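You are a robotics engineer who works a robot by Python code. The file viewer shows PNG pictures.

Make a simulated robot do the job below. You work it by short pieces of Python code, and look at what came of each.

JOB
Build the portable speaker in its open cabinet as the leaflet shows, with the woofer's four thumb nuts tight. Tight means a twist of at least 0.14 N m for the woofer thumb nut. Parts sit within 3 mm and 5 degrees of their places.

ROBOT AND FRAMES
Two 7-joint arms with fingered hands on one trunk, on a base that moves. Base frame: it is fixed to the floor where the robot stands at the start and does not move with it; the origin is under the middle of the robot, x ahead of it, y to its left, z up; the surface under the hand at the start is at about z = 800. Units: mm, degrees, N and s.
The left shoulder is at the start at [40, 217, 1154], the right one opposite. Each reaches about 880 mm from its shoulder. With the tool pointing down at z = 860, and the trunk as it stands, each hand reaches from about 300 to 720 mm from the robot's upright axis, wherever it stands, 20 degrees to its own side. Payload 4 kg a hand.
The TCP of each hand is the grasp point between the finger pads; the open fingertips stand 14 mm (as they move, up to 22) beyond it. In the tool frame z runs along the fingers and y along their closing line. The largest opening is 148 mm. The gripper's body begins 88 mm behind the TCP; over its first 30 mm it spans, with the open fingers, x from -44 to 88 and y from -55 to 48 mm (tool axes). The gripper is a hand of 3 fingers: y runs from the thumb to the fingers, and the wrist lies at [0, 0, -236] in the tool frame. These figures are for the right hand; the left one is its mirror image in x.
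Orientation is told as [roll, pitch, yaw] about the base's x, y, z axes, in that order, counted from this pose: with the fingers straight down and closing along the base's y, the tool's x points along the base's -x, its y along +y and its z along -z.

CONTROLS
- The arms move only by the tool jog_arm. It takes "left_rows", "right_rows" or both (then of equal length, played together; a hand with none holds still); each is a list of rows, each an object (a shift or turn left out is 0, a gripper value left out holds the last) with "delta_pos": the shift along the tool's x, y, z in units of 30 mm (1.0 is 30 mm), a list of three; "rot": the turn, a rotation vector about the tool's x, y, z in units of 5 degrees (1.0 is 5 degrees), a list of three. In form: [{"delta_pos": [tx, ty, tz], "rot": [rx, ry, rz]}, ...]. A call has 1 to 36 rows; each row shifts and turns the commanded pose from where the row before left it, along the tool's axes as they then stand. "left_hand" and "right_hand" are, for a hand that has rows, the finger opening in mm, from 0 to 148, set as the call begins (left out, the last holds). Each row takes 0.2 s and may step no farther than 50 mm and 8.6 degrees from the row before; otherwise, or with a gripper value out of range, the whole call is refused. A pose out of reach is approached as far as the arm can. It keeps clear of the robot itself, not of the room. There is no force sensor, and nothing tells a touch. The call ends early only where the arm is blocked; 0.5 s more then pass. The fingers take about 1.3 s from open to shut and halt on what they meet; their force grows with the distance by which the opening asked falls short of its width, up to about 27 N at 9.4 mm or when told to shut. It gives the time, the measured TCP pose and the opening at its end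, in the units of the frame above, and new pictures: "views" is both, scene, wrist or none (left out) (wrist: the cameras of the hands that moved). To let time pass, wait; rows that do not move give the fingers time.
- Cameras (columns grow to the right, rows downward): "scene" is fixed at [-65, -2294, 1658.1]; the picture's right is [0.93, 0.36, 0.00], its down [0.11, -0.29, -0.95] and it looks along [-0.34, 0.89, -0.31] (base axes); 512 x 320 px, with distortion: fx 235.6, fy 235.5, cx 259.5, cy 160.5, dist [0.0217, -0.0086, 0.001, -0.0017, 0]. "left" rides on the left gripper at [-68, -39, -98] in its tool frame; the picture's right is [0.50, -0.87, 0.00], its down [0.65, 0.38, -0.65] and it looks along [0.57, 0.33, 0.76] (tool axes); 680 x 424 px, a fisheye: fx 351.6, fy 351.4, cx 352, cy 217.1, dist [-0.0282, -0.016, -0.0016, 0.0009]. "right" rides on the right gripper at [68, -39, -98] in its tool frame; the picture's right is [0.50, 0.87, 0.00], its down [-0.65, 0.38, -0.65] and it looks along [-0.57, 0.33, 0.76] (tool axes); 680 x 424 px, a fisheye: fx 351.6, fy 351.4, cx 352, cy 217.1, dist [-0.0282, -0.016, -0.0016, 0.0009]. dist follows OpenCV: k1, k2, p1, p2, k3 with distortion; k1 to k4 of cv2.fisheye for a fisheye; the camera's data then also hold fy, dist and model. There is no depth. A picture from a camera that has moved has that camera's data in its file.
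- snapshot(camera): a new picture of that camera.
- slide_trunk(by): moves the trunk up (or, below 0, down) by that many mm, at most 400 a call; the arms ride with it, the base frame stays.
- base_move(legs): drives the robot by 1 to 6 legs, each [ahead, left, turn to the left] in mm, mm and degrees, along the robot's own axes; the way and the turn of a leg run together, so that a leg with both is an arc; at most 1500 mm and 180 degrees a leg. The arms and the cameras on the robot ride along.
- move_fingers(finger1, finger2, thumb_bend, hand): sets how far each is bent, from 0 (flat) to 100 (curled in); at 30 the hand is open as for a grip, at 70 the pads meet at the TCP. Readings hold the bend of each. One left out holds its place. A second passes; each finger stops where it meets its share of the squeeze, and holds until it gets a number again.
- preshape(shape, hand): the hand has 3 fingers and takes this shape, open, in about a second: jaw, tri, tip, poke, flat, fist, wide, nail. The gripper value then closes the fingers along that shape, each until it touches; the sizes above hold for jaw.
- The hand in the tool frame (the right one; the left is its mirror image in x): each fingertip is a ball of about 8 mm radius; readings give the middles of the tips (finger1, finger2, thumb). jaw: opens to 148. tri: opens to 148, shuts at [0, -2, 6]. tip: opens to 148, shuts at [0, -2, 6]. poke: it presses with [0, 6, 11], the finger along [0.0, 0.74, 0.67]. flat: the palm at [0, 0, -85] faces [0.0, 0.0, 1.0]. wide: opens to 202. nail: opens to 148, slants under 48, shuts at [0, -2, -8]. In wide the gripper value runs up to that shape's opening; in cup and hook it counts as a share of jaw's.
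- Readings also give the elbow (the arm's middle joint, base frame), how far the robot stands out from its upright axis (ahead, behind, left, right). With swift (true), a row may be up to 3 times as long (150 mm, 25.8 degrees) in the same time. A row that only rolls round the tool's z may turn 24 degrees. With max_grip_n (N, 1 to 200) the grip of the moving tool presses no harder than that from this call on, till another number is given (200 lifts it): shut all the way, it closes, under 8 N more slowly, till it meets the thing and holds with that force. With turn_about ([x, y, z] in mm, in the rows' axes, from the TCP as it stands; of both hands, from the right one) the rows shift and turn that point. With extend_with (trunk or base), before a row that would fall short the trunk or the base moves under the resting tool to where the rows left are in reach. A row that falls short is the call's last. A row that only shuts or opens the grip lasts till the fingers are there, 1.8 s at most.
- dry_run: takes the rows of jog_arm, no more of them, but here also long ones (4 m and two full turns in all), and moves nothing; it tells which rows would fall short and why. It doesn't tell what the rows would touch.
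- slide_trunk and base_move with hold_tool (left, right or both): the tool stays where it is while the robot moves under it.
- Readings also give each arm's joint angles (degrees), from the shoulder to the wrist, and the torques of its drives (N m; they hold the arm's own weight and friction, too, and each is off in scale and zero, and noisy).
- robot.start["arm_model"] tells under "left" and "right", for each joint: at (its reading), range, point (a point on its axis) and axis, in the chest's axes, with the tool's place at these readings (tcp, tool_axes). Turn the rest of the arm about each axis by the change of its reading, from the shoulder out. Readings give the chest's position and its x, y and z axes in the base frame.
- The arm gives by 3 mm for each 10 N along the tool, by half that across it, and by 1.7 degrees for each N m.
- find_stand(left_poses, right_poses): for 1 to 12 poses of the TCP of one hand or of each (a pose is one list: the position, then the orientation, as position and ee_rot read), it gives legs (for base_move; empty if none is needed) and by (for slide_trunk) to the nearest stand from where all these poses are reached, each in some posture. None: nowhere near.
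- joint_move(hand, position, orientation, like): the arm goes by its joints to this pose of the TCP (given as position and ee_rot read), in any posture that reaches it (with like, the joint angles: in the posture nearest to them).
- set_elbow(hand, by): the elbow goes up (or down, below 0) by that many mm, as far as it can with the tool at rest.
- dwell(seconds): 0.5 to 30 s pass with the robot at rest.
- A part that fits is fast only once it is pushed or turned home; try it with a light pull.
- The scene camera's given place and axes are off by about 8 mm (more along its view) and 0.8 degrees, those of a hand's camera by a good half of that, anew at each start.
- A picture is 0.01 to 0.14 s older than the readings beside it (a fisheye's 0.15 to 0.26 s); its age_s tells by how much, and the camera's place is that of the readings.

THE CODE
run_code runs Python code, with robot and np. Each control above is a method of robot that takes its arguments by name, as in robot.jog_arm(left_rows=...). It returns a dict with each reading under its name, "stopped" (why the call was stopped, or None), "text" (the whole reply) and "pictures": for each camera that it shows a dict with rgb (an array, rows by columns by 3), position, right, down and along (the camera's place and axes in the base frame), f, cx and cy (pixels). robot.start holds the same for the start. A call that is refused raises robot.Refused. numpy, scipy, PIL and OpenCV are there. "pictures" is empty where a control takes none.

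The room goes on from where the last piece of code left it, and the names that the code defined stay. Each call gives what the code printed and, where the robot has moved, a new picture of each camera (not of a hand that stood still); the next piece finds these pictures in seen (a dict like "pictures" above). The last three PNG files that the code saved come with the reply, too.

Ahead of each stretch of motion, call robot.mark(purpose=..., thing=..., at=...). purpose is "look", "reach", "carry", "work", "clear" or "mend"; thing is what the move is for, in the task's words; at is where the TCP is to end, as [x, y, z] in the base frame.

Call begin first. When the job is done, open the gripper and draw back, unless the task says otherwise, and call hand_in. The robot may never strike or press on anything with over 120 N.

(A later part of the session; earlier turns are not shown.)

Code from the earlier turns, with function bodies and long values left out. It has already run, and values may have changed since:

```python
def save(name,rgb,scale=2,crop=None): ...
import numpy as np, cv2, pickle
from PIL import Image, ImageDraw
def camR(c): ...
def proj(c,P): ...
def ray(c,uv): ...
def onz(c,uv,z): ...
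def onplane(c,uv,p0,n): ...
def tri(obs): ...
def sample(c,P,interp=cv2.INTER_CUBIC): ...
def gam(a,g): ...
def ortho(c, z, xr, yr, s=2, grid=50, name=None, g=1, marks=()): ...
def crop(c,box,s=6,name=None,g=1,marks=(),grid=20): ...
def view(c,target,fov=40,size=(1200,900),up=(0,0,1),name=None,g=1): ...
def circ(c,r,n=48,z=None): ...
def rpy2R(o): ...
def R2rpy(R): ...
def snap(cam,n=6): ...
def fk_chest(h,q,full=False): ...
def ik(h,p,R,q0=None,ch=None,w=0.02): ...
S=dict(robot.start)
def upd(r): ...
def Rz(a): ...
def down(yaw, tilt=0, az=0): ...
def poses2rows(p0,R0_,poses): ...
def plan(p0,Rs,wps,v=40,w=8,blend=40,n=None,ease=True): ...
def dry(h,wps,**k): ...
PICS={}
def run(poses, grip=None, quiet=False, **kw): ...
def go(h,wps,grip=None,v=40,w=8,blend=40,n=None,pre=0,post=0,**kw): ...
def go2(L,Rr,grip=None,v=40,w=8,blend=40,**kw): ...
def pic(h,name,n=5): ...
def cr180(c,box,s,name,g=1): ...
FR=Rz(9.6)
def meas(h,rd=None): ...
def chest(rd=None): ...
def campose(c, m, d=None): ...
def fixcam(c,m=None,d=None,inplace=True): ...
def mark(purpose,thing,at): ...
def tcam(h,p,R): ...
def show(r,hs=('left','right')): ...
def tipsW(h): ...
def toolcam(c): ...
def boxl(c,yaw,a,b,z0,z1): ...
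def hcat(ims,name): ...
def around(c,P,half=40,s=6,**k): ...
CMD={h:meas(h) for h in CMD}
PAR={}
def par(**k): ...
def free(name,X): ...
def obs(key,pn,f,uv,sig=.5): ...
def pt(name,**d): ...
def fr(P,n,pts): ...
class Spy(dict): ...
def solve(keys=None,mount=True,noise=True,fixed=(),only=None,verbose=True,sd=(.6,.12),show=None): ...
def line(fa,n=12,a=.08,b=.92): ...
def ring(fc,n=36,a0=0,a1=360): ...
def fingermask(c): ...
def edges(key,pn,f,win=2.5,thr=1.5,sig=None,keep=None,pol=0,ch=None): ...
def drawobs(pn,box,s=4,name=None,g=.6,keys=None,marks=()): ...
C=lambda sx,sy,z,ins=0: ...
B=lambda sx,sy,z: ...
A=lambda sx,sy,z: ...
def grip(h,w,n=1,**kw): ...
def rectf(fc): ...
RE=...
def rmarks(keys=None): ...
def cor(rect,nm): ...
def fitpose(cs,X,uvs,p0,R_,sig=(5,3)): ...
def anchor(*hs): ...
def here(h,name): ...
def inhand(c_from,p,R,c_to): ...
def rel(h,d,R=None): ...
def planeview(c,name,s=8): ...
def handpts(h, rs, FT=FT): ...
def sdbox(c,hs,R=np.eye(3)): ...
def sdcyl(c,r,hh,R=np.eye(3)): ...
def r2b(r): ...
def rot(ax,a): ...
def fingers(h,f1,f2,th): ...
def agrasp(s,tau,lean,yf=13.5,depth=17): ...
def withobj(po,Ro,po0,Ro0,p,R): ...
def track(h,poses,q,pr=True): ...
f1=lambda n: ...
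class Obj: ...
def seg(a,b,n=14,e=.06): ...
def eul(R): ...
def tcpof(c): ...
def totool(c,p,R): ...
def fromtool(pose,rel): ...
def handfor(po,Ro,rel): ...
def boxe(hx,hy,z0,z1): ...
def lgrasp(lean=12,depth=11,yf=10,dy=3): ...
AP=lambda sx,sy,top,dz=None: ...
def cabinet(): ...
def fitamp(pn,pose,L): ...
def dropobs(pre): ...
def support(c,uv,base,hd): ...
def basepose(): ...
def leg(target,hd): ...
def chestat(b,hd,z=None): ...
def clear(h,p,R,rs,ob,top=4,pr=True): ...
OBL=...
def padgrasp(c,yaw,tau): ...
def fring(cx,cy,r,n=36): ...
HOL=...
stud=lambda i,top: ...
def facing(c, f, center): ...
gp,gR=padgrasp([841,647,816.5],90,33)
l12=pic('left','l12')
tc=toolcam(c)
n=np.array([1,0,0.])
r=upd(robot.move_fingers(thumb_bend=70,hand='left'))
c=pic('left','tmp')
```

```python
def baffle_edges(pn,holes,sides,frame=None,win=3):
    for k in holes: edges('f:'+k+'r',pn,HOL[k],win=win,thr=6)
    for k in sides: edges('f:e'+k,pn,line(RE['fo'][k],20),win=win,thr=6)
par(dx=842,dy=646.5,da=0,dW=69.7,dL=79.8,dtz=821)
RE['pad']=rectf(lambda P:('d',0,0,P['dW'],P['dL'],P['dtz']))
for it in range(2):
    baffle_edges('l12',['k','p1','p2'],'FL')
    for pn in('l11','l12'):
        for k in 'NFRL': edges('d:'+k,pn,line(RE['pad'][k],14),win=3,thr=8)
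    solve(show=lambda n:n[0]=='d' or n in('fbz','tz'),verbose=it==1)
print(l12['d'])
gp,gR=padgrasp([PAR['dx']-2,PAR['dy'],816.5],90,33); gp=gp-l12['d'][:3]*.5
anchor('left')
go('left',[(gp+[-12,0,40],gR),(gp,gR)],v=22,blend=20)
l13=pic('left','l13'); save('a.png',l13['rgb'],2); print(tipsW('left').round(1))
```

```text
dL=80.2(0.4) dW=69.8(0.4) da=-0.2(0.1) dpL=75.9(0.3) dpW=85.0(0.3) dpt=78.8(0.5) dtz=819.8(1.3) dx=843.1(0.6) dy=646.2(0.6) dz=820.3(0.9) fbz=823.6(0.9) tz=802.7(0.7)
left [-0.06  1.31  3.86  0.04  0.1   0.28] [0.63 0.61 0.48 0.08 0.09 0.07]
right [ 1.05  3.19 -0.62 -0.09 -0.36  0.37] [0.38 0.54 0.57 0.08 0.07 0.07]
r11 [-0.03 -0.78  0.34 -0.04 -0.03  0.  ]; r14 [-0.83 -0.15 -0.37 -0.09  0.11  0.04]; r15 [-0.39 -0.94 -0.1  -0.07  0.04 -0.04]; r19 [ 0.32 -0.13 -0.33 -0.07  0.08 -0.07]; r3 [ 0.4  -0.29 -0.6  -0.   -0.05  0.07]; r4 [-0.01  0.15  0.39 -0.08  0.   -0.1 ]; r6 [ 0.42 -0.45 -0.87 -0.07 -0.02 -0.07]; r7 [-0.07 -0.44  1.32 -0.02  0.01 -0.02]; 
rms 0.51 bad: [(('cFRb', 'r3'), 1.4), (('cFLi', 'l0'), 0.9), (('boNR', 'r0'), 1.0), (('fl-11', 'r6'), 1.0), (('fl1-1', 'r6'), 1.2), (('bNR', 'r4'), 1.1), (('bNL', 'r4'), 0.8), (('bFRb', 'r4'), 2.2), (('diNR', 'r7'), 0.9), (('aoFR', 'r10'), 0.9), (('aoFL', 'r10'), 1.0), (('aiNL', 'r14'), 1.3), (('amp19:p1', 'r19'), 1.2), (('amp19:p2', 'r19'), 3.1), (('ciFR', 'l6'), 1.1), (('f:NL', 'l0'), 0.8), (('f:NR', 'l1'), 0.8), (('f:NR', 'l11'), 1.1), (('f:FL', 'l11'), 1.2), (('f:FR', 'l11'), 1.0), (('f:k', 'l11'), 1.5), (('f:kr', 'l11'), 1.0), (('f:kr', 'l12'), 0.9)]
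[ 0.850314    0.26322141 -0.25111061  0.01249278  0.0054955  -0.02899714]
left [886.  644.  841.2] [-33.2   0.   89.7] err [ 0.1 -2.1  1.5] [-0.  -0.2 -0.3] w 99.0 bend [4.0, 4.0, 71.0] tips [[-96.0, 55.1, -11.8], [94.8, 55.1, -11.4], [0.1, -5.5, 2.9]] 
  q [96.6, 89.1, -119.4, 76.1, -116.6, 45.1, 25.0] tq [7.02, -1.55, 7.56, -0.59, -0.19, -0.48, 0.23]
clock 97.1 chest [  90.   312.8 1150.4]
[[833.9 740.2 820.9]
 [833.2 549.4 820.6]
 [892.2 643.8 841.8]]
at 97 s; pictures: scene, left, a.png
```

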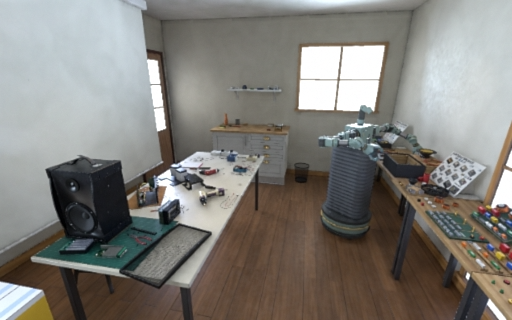

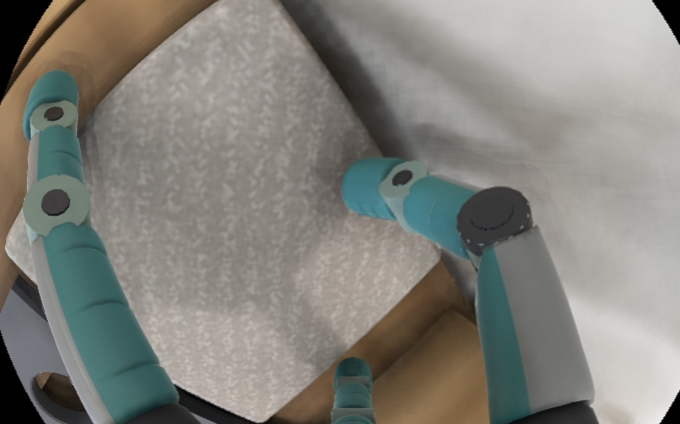

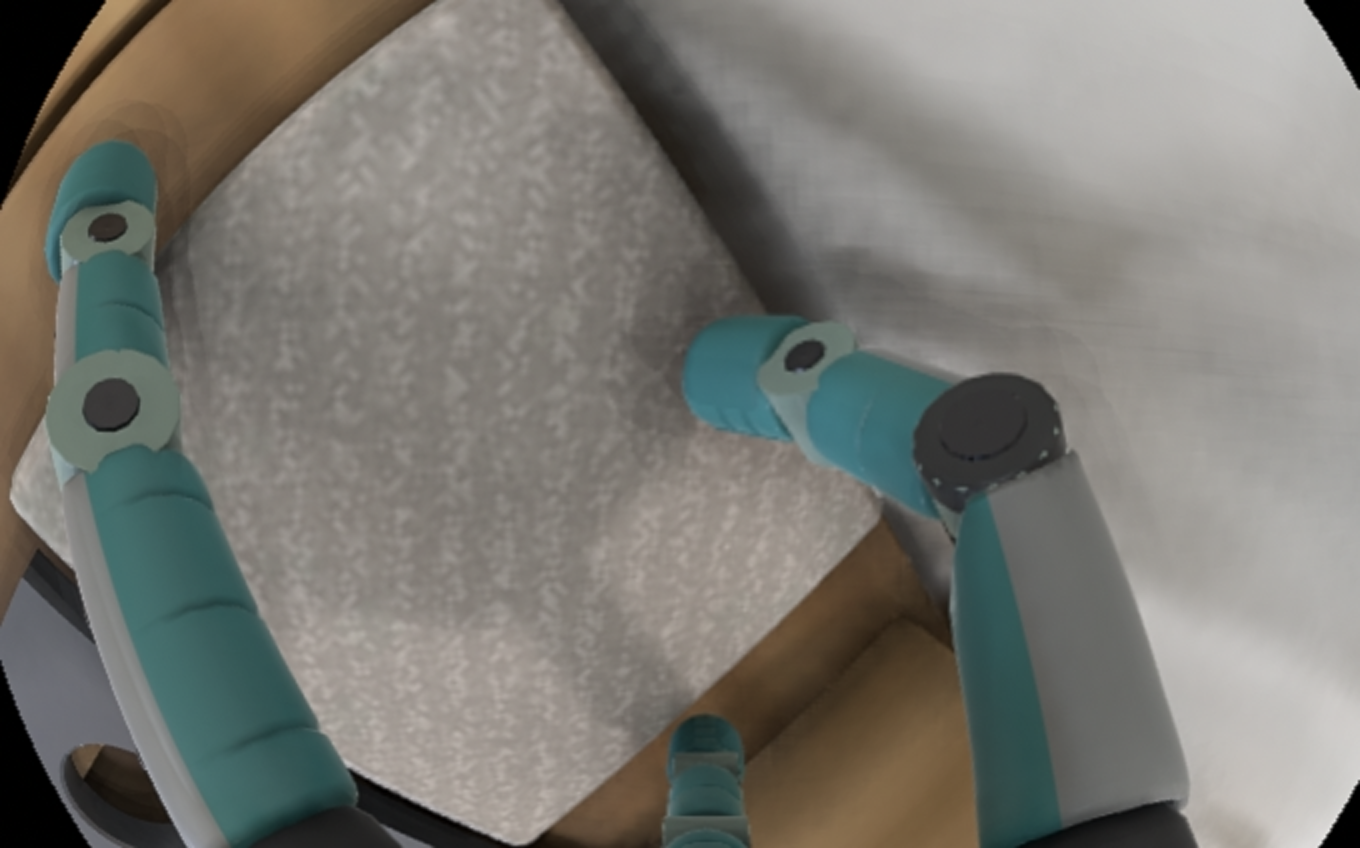

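```python
run({'left':[rel('left',[1,1.5,-2])]},quiet=True)
r=upd(robot.move_fingers(finger1=30,finger2=30,hand='left')); show(r,('left',))
l14=pic('left','l14'); save('a.png',l14['rgb'],2); print(tipsW('left').round(1))
```

```text
left [886.4 645.8 838.6] [-33.1  -0.   89.7] err [-0.5 -1.7  0.9] [-0.  -0.1 -0.3] w 89.9 bend [13.0, 13.0, 71.0] tips [[-89.8, 47.9, -5.3], [89.1, 46.9, -4.8], [0.1, -5.6, 3.8]] 
  q [96.3, 88.8, -119.5, 75.2, -115.4, 44.5, 24.3] tq [7.41, -1.26, 7.17, 0.27, -0.4, -0.28, 0.16]
clock 98.7 chest [  90.8  313.6 1150.9]
[[843.9 735.8 816.9]
 [844.  556.9 817. ]
 [893.2 645.7 838.5]]
at 99 s; pictures: scene, left, a.png
```

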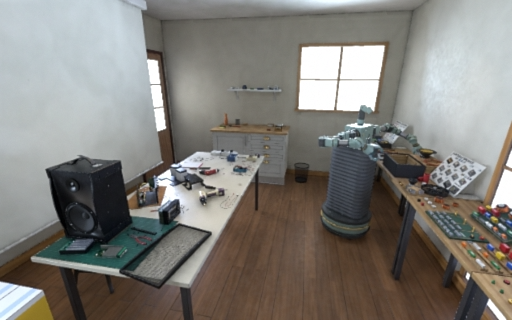

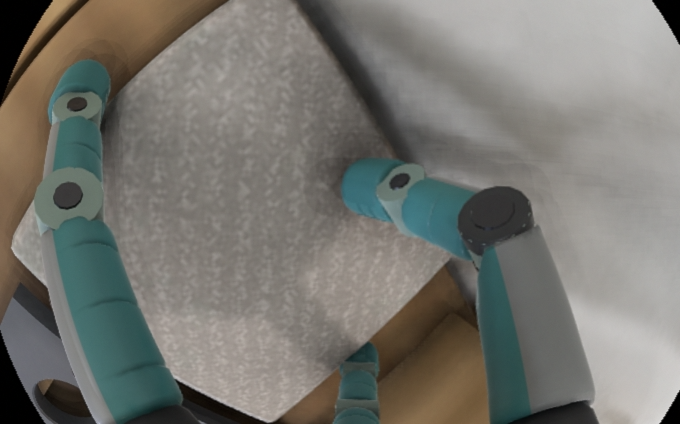

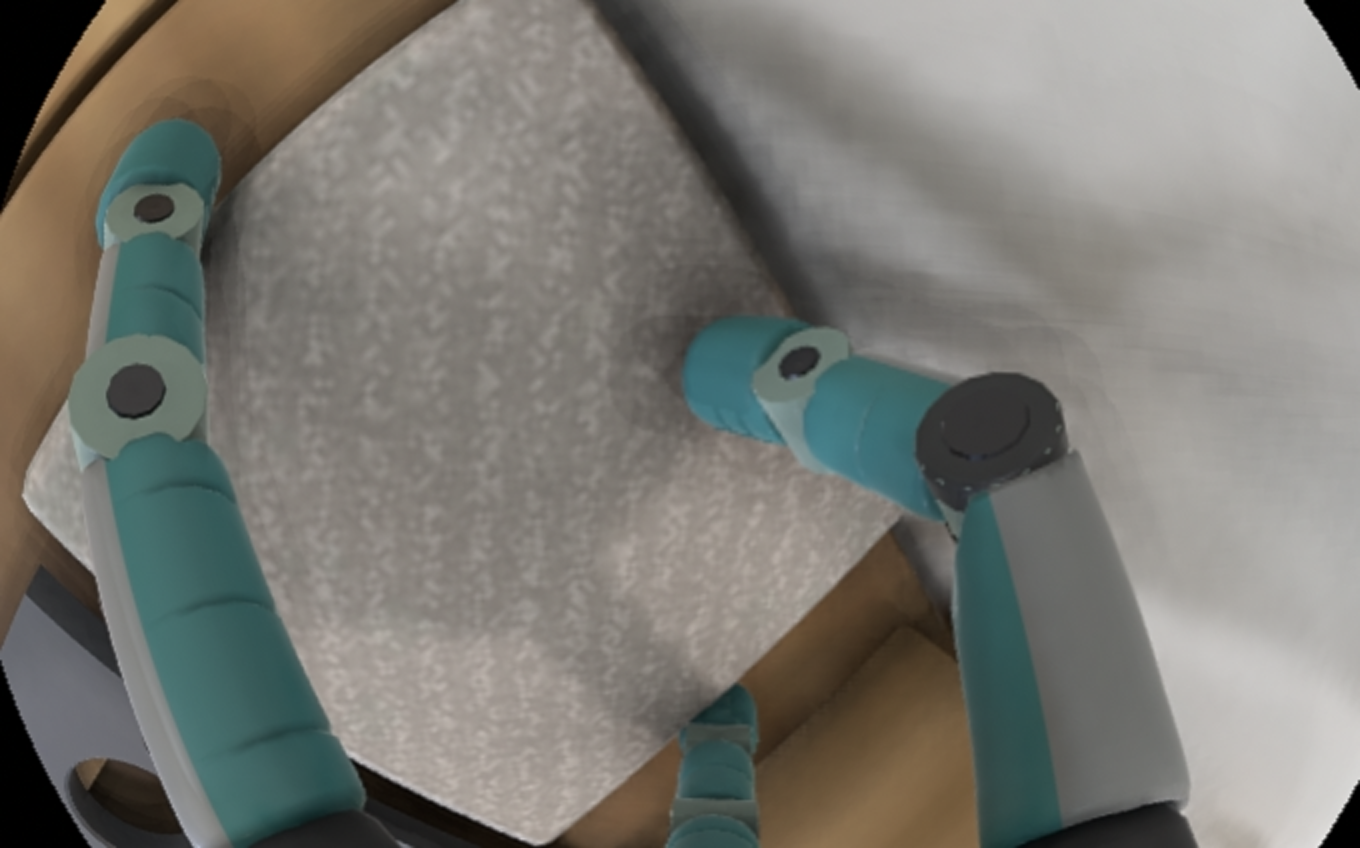

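```python
mark('carry','pad',[530,234,851])
run({'left':[rel('left',d) for d in([-1,0,4],[-2,0,11],[-3,0,19],[-5,0,26])]})
l15=pic('left','l15'); hcat([crop(l14,(0,0,520,424),1.8,grid=0),crop(l15,(0,0,520,424),1.8,grid=0)],'a.png'); print(tipsW('left').round(1))
```

```text
left [882.2 646.5 864.8] [-33.2   0.   89.7] err [ 0.2 -1.   1.1] [-0.  -0.2 -0.3] w 90.3 bend [13.0, 13.0, 70.0] tips [[-89.8, 47.9, -5.3], [89.1, 46.9, -4.8], [0.3, -7.2, 3.7]] 
  q [98.9, 91.5, -115.6, 78.7, -119.8, 51.7, 21.6] tq [7.84, -1.54, 8.14, 0.27, -0.39, -0.39, 0.18]
clock 100.0 chest [  90.9  313.6 1150.9]
[[839.7 736.6 843. ]
 [839.8 557.7 843.1]
 [890.2 646.2 865.6]]
at 100 s; pictures: scene, left, a.png
```

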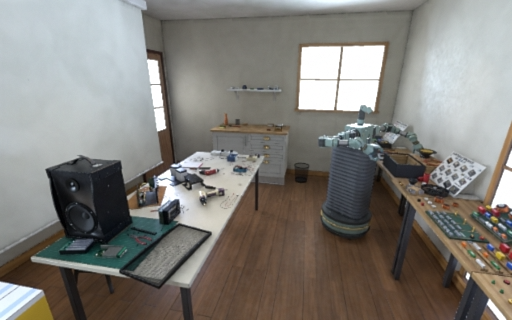

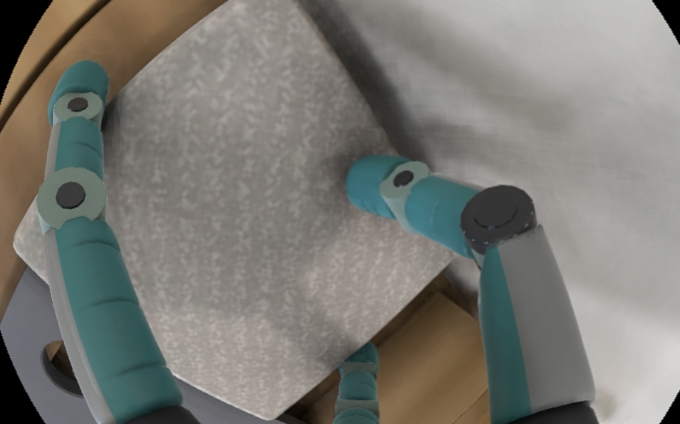

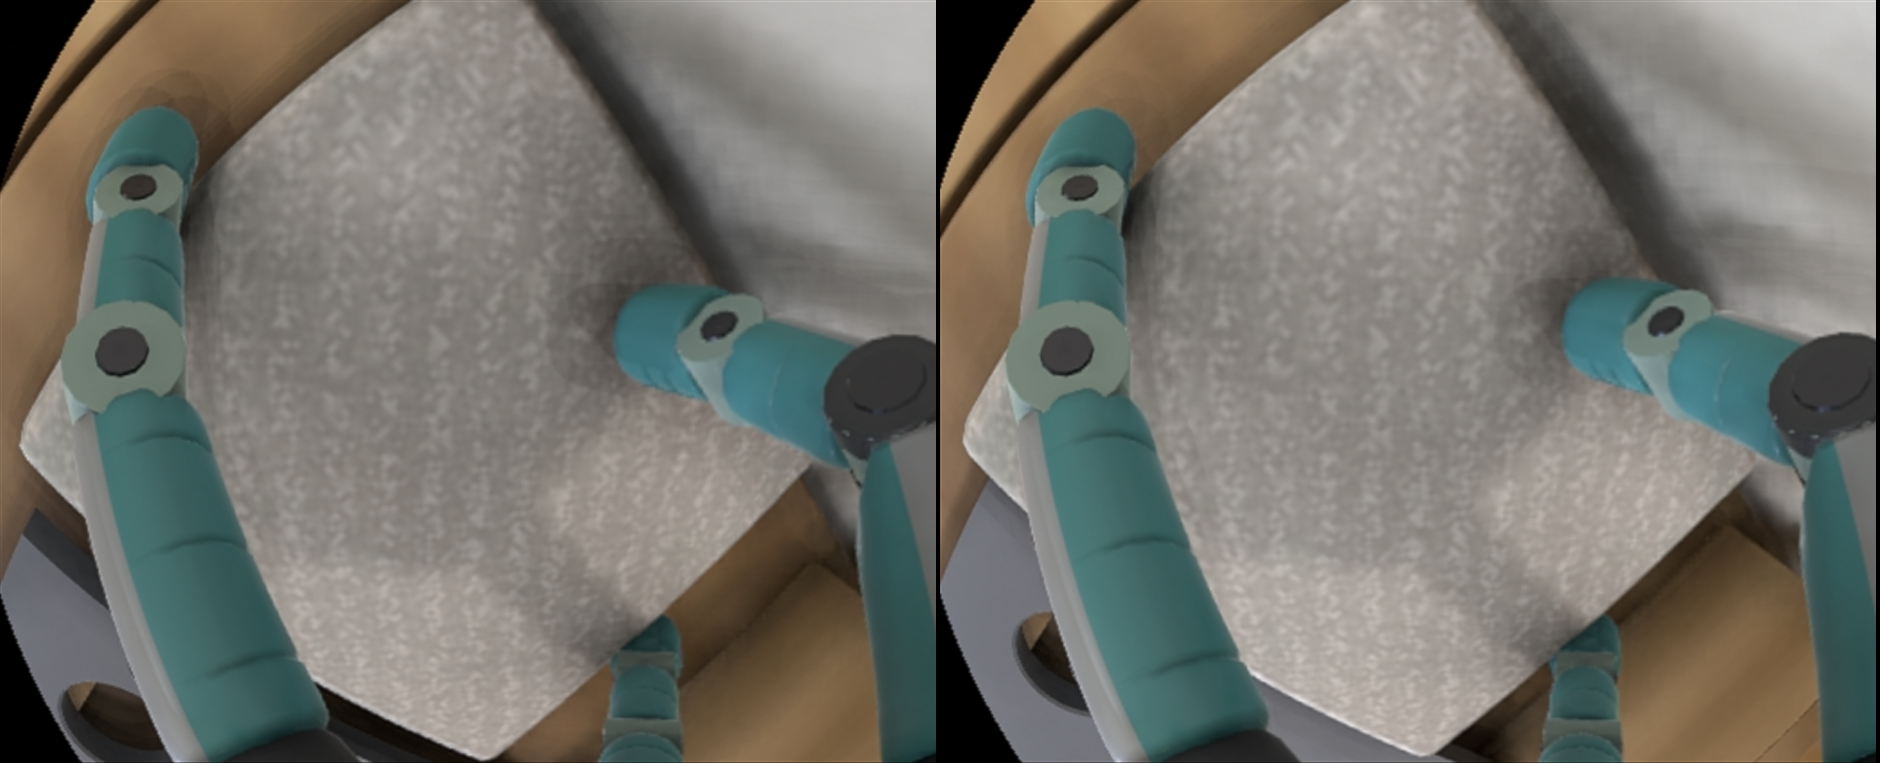

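```python
dropobs('d:')
padE=[([-70,-80,0],[70,-80,0]),([-70,80,0],[70,80,0]),([-70,-80,0],[-70,80,0]),([70,-80,0],[70,80,0])]
def fitpad(pn,pose,win=6):
    o=Obj('pad'+pn,*pose,(4,3))
    for it in range(3):
        for i,(a,b) in enumerate(padE): o.edge('e%d'%i,pn,seg(a,b,24),thr=8,win=win if it==0 else 3,keep=lambda u:not(30<u[0]<185 and u[1]>100 and u[0]>25+(u[1]-200)*.3))
        r=o.fit(verbose=it==2)
    return o,r
o,(pp,Rp)=fitpad('l15',([842,646.5,846],np.eye(3))); print(pp,eul(Rp))
drawobs('l15',(0,0,520,424),2.5,name='a.png',g=1); dropobs('padl')
relP=totool(l15,pp,Rp)
anchor('left')
padc=np.array([PAR['cx'],PAR['cy']+PAR['dpt']])
for sg in(-1,1):
    wp=[handfor([730,647,925],Rz(sg*5),relP),handfor([620,560,985],Rz(sg*35),relP),handfor([545,320,985],Rz(sg*85),relP),handfor([*padc,900],Rz(sg*90),relP)]
    dry('left',wp+[handfor([*padc,830],Rz(sg*90),relP)],v=35)
    track('left',plan(*CMD['left'],wp),S['left_joint angles'])
```

```text
padl15_rx=-0.8(0.1) padl15_ry=-1.8(0.2) padl15_rz=0.1(0.1) padl15_x=843.8(0.2) padl15_y=646.7(0.1) padl15_z=845.7(0.1)

rms 0.32 bad: []
[843.83882274 646.6764034  845.73577368] [-0.81 -1.81  0.1 ]
24 rows: every row is in reach
left fingertips at the last pose, as now bent (base frame): [[564.0, 382.0, 826.0], [388.0, 352.0, 824.0], [483.0, 316.0, 845.0]]
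   left worst 0 margin 4 end [  85.8   71.7  -93.2  138.7 -124.4   66.1    0.2] min|j6| 53.9
22 rows: left hand would fall short: row 20, 21, 22 (row 20: joint 1, 2 at its end (1 is at the shoulder); short by 18.0 mm and 0.0 degrees; another posture of the arm reaches the last pose; with extend_with the robot looks for a place from which the rows are in reach)
left fingertips at the last pose, as now bent (base frame): [[388.0, 343.0, 826.0], [565.0, 373.0, 824.0], [469.0, 409.0, 846.0]]
   left worst 7.9 margin 2 end [ -64.   145.    47.7  119.3 -103.   103.5  165.6] min|j6| 54.4
at 100 s; pictures: scene, a.png
```

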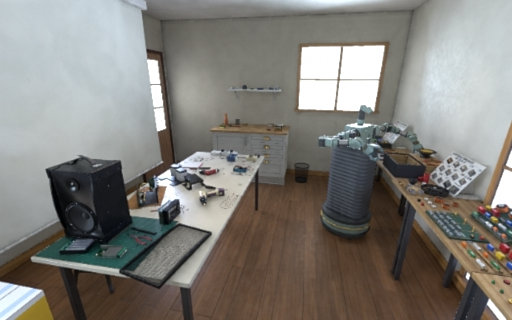

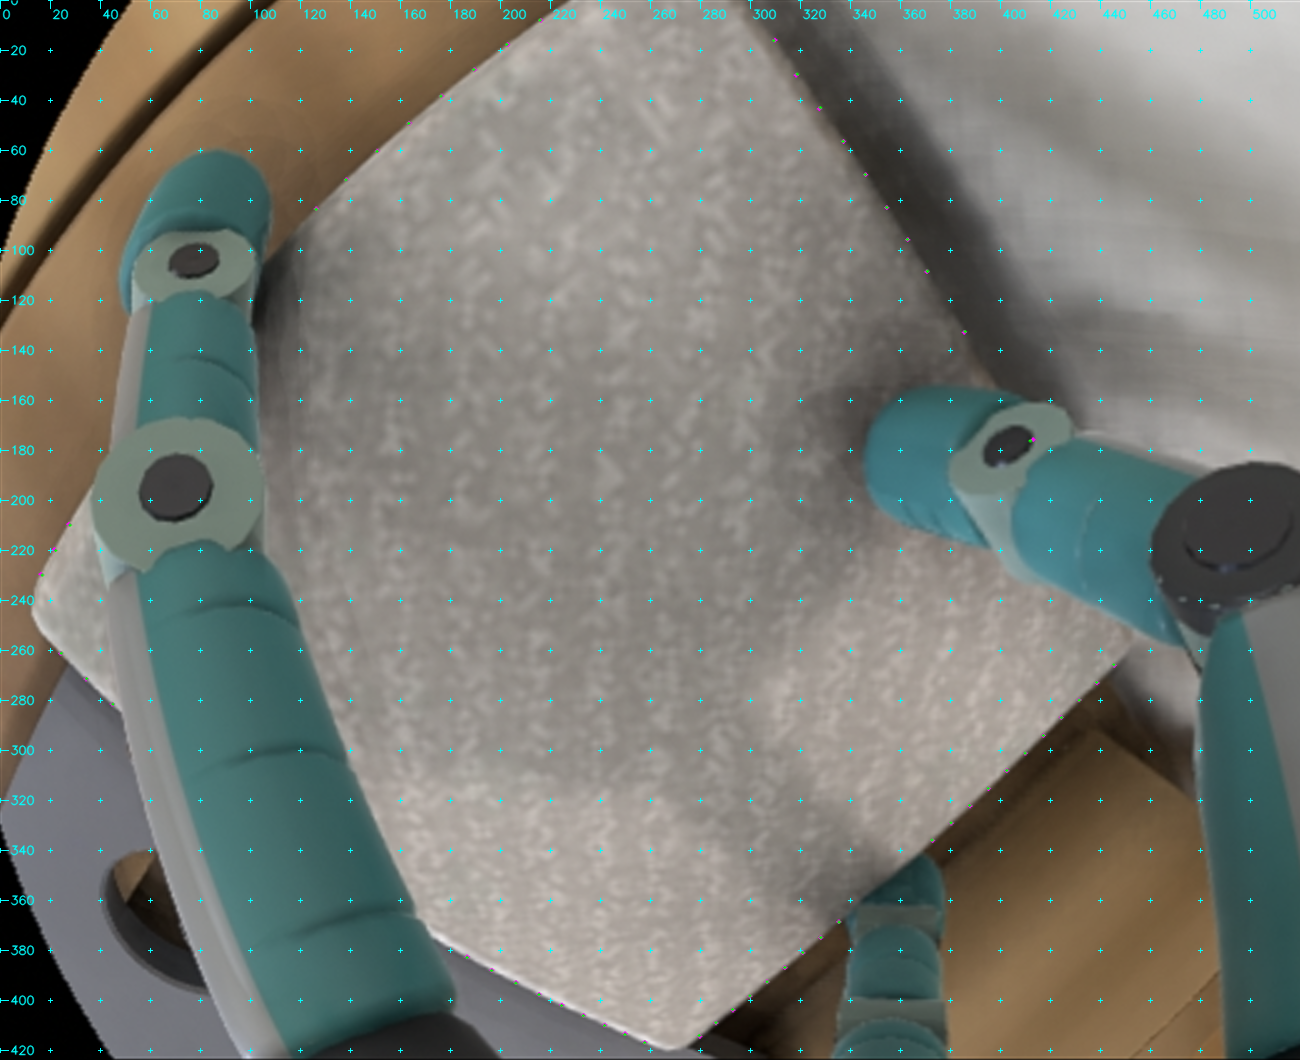

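```python
wp=[handfor([730,647,925],Rz(-5),relP),handfor([625,560,985],Rz(-35),relP),handfor([550,330,990],Rz(-85),relP),handfor([*padc,975],Rz(-90),relP),handfor([*padc,895],Rz(-90),relP)]
OBL.update(brace=sdbox([537,448.5,858],[108,5,56]))
allob=dict(cabinet(),**{k:OBL[k] for k in('wall','riser','woofer','brace')})
padP=np.array([[x,y,z] for x in(-70,0,70) for y in(-80,0,80) for z in(3,-17)])
print([min(min(float(f(q+padP@Q.T).min()) for f in allob.values()),clear('left',p,R,(102,102,7),allob,pr=False)[0][0]).__round__() for (p,R),(q,Q) in [(x,fromtool(x,relP)) for x in plan(*CMD['left'],wp,v=35,blend=30)]])
r=dry('left',wp,v=35,blend=30)
if 'every row' in r['text']:
    go('left',wp,v=35,blend=30)
    l16=pic('left','l16'); crop(l16,(0,0,680,424),2.5,name='a.png',g=.7,marks=rmarks(['do','co','ci']),grid=0); print(FR.T@S['left_elbow'])
```

```text
[15, 34, 49, 50, 48, 40, 32, 42, 52, 52, 50, 36, 33, 28, 36, 37, 37, 36, 29, 23, 11, 11, 11]
23 rows: every row is in reach
left fingertips at the last pose, as now bent (base frame): [[564.0, 381.0, 891.0], [387.0, 352.0, 889.0], [483.0, 316.0, 910.0]]
left [531.1 238.4 910.9] [-31.3  -0.8  -0.3] err [ 1.5 -1.2 -1.9] [ 0.1 -0.   0.1] w 89.9 bend [13.0, 14.0, 70.0] tips [[-89.5, 47.9, -4.2], [89.2, 47.4, -4.1], [0.3, -7.2, 3.7]] 
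  q [89.9, 72.0, -98.7, 139.3, -125.0, 63.9, 2.2] tq [10.15, 1.58, 7.11, 1.0, -0.36, -0.53, 0.17]
clock 106.0 chest [  90.1  312.  1148.7]
[ 574.7569323   636.25864927 1144.        ]
at 106 s; pictures: scene, left, a.png
```

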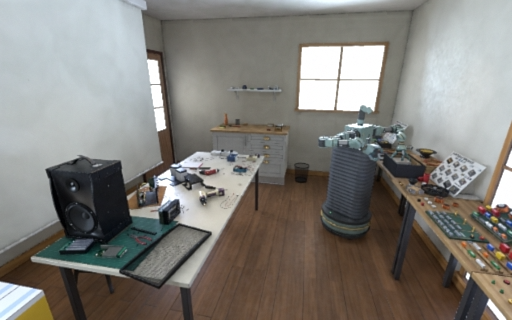

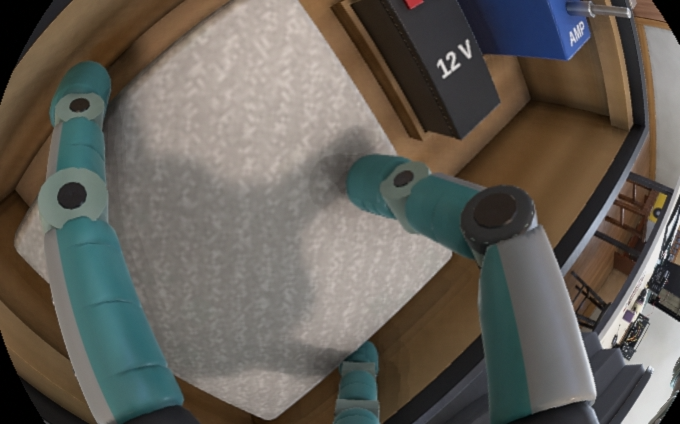

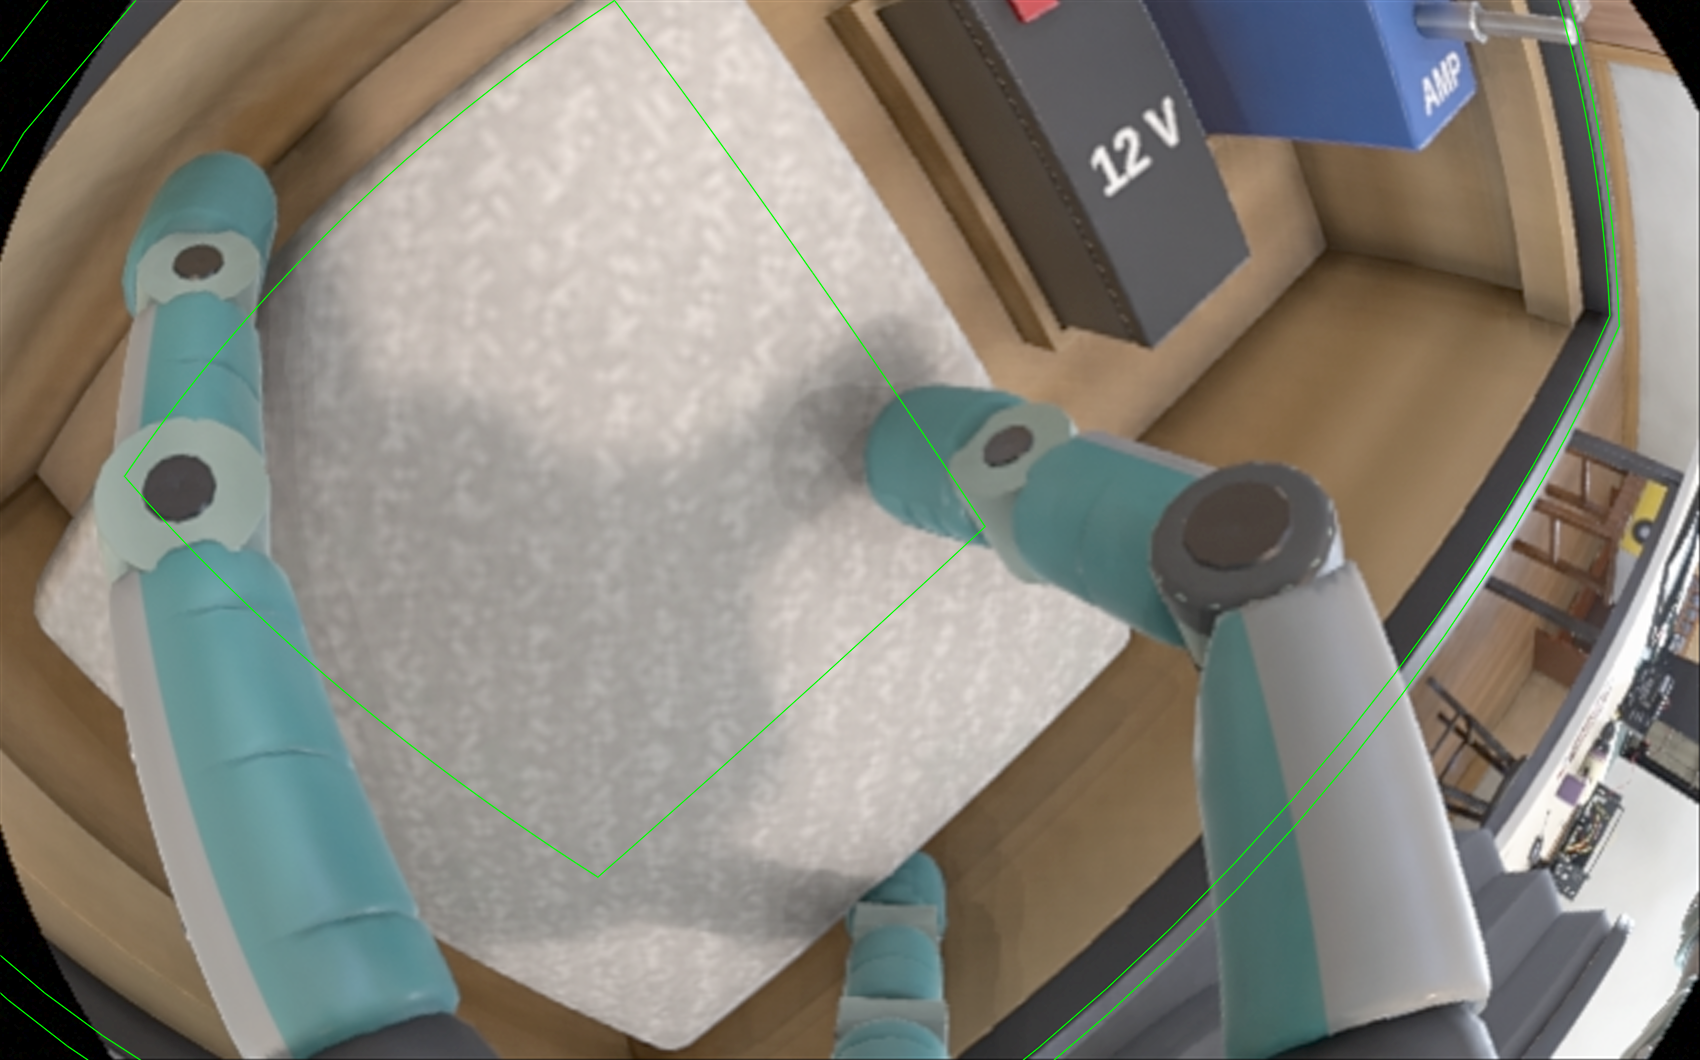

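```python
obs('coNR','l16',cor('co','NR'),[648.3,130.3],1); obs('fl-1-1','l16',C(-1,-1,'fz',1),[530,99.5],1); obs('fl11','l16',C(1,1,'fz',1),[15.5,190],1); obs('boNL','l16',cor('bo','NL'),[422,139.5],.8); obs('boFL','l16',cor('bo','FL'),[340.5,3.5],.8)
for k in('coN','coR'): edges(k,'l16',line(RE[k[:2]][k[2]],40),win=2.5,thr=5,keep=lambda u:u[1]<240 or u[1]>340 and u[0]<480)
solve(verbose=False); print(l16['d'].round(2))
o,(pp,Rp)=fitpad('l16',fromtool(tcpof(l16),relP),3); dropobs('padl'); print(pp,eul(Rz(90)@Rp))
relP=totool(l16,pp,Rp)
padc=np.array([PAR['cx'],PAR['cy']+PAR['dpt']]); print(padc)
hp,hR=handfor([*padc,841.5],Rz(-90),relP); anchor('left')
go('left',[(hp-l16['d'][:3]+[0,0,30],hR),(hp-l16['d'][:3],hR)],v=18,blend=10)
l17=pic('left','l17'); print(fromtool(l17['tcp'],relP)[0]); crop(l17,(0,0,680,424),2.5,name='a.png',g=.7,marks=rmarks(['do']),grid=0);
```

```text
[ 0.63 -0.52 -0.37 -0.12 -0.13  0.09]
padl16_rx=1.1(0.2) padl16_ry=-0.5(0.1) padl16_rz=-0.3(0.1) padl16_x=530.3(0.1) padl16_y=276.8(0.2) padl16_z=892.7(0.1)

rms 0.63 bad: []
[530.32198125 276.75771139 892.71684703] [ 0.68  1.04 -0.09]
[530.07448426 278.51808208]
left [530.4 241.1 859.6] [-32.3  -0.1  -0.3] err [-0.7  0.7 -0.8] [ 0.2  0.2 -0.2] w 89.9 bend [13.0, 14.0, 70.0] tips [[-89.5, 47.9, -4.2], [89.2, 47.4, -4.1], [0.3, -7.2, 3.7]] 
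  q [80.9, 71.9, -100.8, 136.9, -132.2, 56.0, 5.0] tq [9.75, 2.48, 6.49, 1.73, -0.35, -0.58, 0.23]
clock 107.5 chest [  90.2  311.9 1148.7]
[528.84147828 279.75128632 841.21654498]
at 108 s; pictures: scene, left, a.png
```

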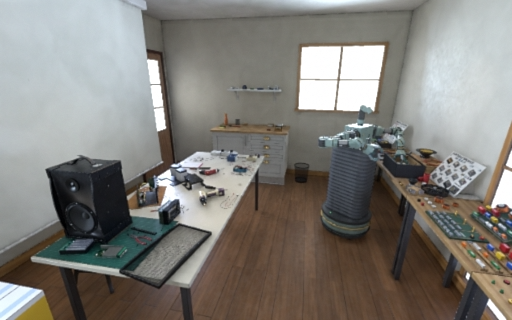

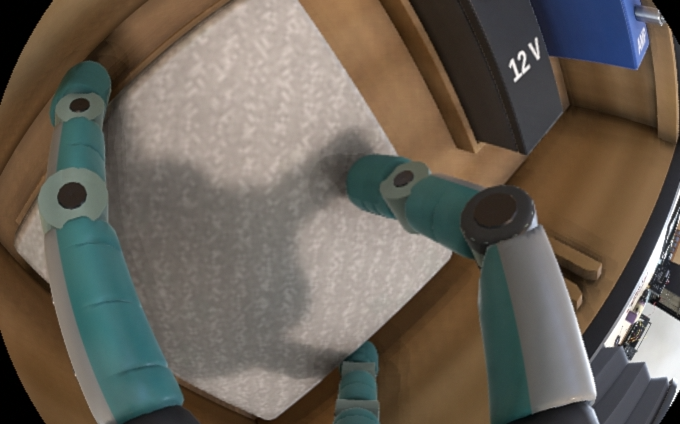

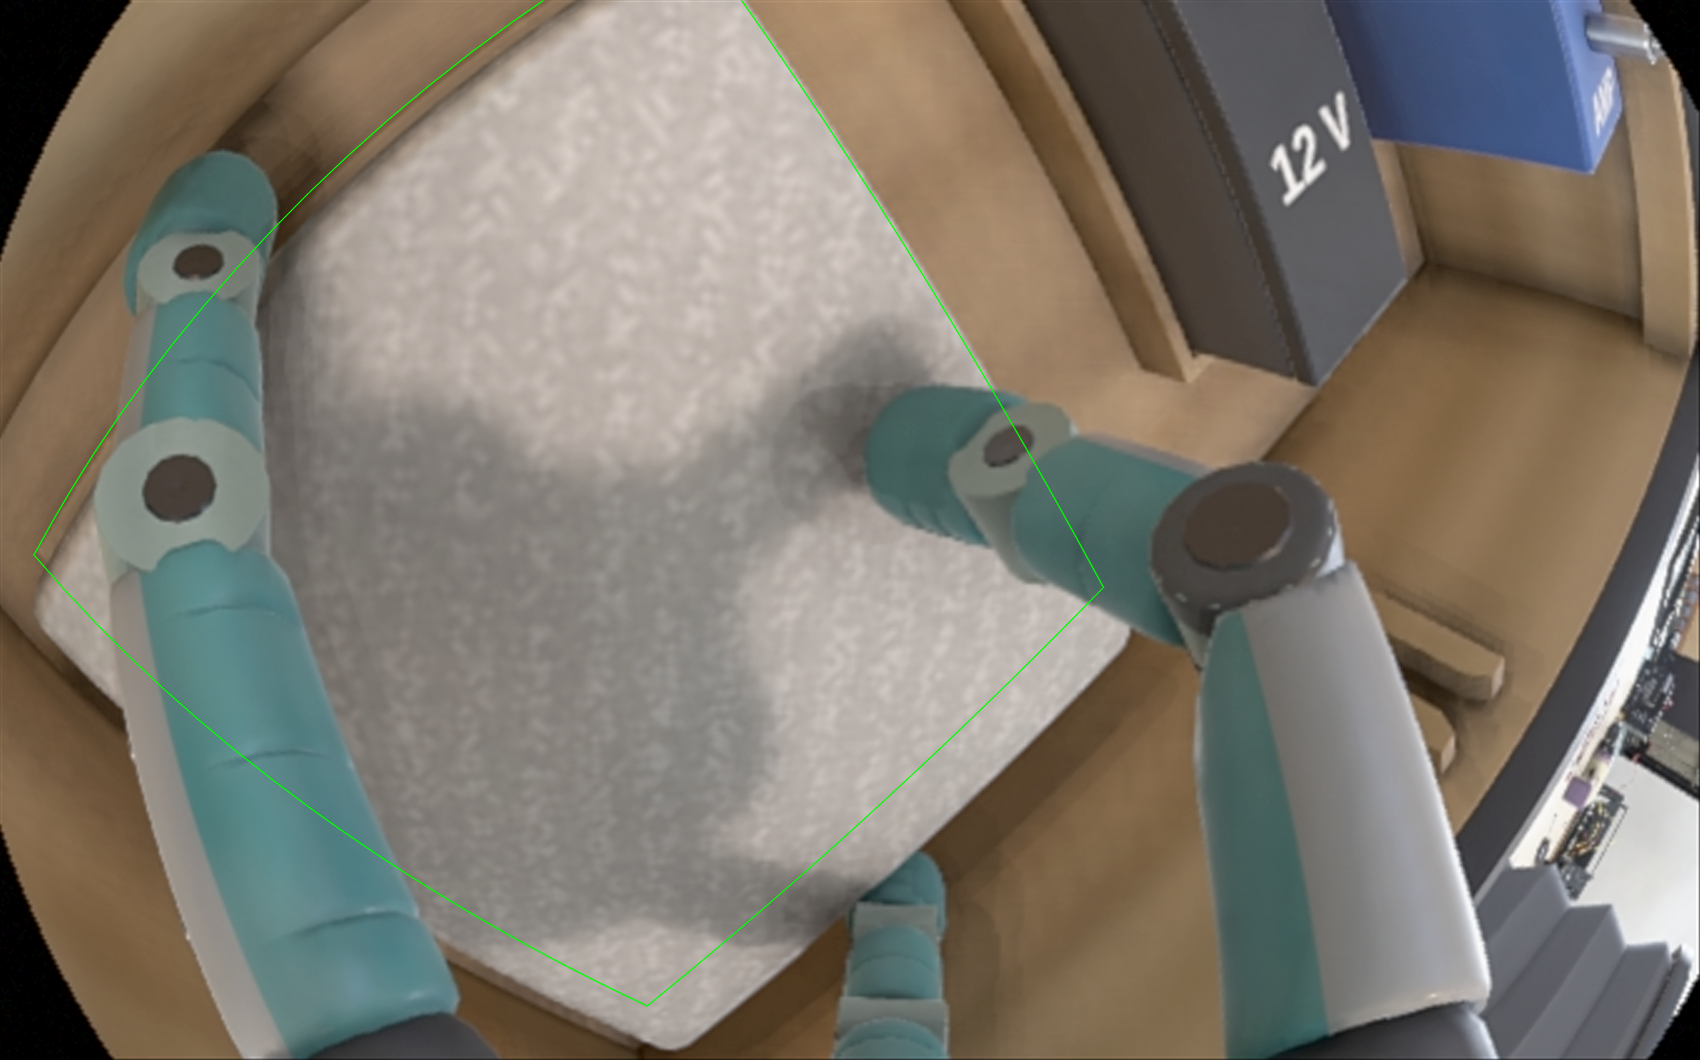

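```python
import inspect
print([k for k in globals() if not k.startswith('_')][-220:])
show({})
print(tipsW('left').round(1)); print(relP, padc)
c=PICS['l17']; Image.fromarray(gam(c['rgb'],.6)).resize((1360,848),Image.BICUBIC).save('a.png')
print({k:round(v,1) for k,v in PAR.items() if '.' not in k})
```

```text
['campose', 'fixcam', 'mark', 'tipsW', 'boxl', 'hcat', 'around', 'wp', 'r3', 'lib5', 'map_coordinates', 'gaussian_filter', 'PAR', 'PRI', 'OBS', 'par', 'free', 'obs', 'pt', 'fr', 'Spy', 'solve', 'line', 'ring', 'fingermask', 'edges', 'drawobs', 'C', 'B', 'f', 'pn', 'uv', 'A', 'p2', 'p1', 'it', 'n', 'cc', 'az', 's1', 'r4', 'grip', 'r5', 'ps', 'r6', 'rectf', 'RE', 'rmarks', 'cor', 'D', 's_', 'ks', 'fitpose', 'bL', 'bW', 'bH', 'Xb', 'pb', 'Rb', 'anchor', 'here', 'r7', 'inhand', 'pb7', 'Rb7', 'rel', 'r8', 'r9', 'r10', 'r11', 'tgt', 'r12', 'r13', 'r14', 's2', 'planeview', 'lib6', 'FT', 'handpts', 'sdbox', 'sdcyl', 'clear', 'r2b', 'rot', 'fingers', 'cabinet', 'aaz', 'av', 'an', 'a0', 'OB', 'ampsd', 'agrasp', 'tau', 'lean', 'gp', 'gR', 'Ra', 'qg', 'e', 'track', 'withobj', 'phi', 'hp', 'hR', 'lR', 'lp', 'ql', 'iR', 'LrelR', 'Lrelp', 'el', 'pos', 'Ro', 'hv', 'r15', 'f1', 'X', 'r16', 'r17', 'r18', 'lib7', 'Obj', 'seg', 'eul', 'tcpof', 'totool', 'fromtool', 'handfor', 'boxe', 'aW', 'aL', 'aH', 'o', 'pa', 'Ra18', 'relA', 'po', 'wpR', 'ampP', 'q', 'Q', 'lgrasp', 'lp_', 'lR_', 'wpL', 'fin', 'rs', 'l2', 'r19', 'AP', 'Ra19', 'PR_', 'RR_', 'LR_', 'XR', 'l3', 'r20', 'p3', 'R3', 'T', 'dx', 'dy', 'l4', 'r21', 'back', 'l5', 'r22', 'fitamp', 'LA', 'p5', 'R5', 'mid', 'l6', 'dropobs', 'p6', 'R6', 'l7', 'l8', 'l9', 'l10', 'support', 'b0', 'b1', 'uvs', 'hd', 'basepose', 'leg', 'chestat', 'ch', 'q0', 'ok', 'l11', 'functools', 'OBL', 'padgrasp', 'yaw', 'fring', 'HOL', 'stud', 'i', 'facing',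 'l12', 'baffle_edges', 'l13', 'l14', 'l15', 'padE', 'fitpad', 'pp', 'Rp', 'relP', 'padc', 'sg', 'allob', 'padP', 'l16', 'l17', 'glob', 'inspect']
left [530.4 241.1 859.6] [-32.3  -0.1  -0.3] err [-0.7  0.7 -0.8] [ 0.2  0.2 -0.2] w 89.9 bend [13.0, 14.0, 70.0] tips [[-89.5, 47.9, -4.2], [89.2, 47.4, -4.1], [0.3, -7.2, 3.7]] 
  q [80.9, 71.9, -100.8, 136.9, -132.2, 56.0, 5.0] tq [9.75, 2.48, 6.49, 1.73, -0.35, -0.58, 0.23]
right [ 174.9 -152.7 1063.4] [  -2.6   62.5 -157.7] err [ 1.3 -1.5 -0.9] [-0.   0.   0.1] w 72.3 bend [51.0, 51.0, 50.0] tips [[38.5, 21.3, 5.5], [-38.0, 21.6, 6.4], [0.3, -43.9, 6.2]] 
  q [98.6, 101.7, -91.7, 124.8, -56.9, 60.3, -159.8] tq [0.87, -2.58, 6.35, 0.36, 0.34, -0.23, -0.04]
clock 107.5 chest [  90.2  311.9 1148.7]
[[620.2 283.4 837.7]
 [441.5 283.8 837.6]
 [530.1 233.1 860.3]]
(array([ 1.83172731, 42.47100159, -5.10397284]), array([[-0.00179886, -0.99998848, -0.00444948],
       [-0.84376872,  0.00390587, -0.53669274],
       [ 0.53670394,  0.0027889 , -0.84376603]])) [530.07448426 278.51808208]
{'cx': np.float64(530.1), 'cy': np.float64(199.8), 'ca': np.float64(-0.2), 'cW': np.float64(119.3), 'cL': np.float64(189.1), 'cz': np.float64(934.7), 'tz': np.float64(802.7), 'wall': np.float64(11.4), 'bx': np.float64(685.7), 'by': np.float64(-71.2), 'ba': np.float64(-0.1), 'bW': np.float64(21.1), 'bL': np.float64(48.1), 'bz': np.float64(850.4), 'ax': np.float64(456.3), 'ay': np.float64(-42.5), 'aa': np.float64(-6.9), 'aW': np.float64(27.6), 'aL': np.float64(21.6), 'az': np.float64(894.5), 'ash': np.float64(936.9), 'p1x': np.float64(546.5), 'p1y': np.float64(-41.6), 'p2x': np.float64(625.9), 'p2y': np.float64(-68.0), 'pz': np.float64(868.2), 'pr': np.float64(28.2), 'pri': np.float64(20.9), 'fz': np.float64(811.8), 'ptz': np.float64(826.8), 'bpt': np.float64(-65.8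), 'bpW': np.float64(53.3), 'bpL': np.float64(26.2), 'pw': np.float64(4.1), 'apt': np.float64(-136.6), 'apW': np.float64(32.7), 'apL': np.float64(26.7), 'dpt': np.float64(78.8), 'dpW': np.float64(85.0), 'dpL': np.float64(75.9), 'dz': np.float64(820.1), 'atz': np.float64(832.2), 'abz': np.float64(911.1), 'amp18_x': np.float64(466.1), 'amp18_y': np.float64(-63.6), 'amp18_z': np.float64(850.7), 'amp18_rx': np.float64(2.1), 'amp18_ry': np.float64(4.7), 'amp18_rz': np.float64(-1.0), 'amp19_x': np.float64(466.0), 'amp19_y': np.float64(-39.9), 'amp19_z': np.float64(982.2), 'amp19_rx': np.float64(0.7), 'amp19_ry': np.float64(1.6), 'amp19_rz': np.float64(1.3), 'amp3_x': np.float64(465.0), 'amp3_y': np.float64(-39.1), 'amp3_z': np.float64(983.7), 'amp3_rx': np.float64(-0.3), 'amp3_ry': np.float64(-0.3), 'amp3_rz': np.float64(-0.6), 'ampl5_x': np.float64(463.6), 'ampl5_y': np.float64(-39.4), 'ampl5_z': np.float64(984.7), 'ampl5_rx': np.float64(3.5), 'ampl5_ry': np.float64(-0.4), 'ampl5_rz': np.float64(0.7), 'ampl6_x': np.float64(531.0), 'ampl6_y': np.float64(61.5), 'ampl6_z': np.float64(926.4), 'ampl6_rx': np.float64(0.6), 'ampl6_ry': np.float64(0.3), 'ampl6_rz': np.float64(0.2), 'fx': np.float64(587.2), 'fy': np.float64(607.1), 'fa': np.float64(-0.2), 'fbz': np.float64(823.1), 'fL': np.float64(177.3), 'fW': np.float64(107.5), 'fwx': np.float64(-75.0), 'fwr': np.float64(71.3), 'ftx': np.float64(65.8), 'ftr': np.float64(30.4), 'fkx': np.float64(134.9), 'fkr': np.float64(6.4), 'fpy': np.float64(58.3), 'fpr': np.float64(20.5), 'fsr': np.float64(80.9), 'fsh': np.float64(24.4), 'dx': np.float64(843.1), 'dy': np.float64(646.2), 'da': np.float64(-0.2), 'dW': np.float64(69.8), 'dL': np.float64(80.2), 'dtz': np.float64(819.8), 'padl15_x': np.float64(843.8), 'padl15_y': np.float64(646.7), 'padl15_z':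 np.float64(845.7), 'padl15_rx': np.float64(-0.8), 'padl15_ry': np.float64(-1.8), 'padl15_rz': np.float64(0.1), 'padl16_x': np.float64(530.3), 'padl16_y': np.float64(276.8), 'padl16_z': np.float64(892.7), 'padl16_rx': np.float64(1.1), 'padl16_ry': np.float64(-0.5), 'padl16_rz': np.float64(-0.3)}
at 108 s; pictures: a.png
```

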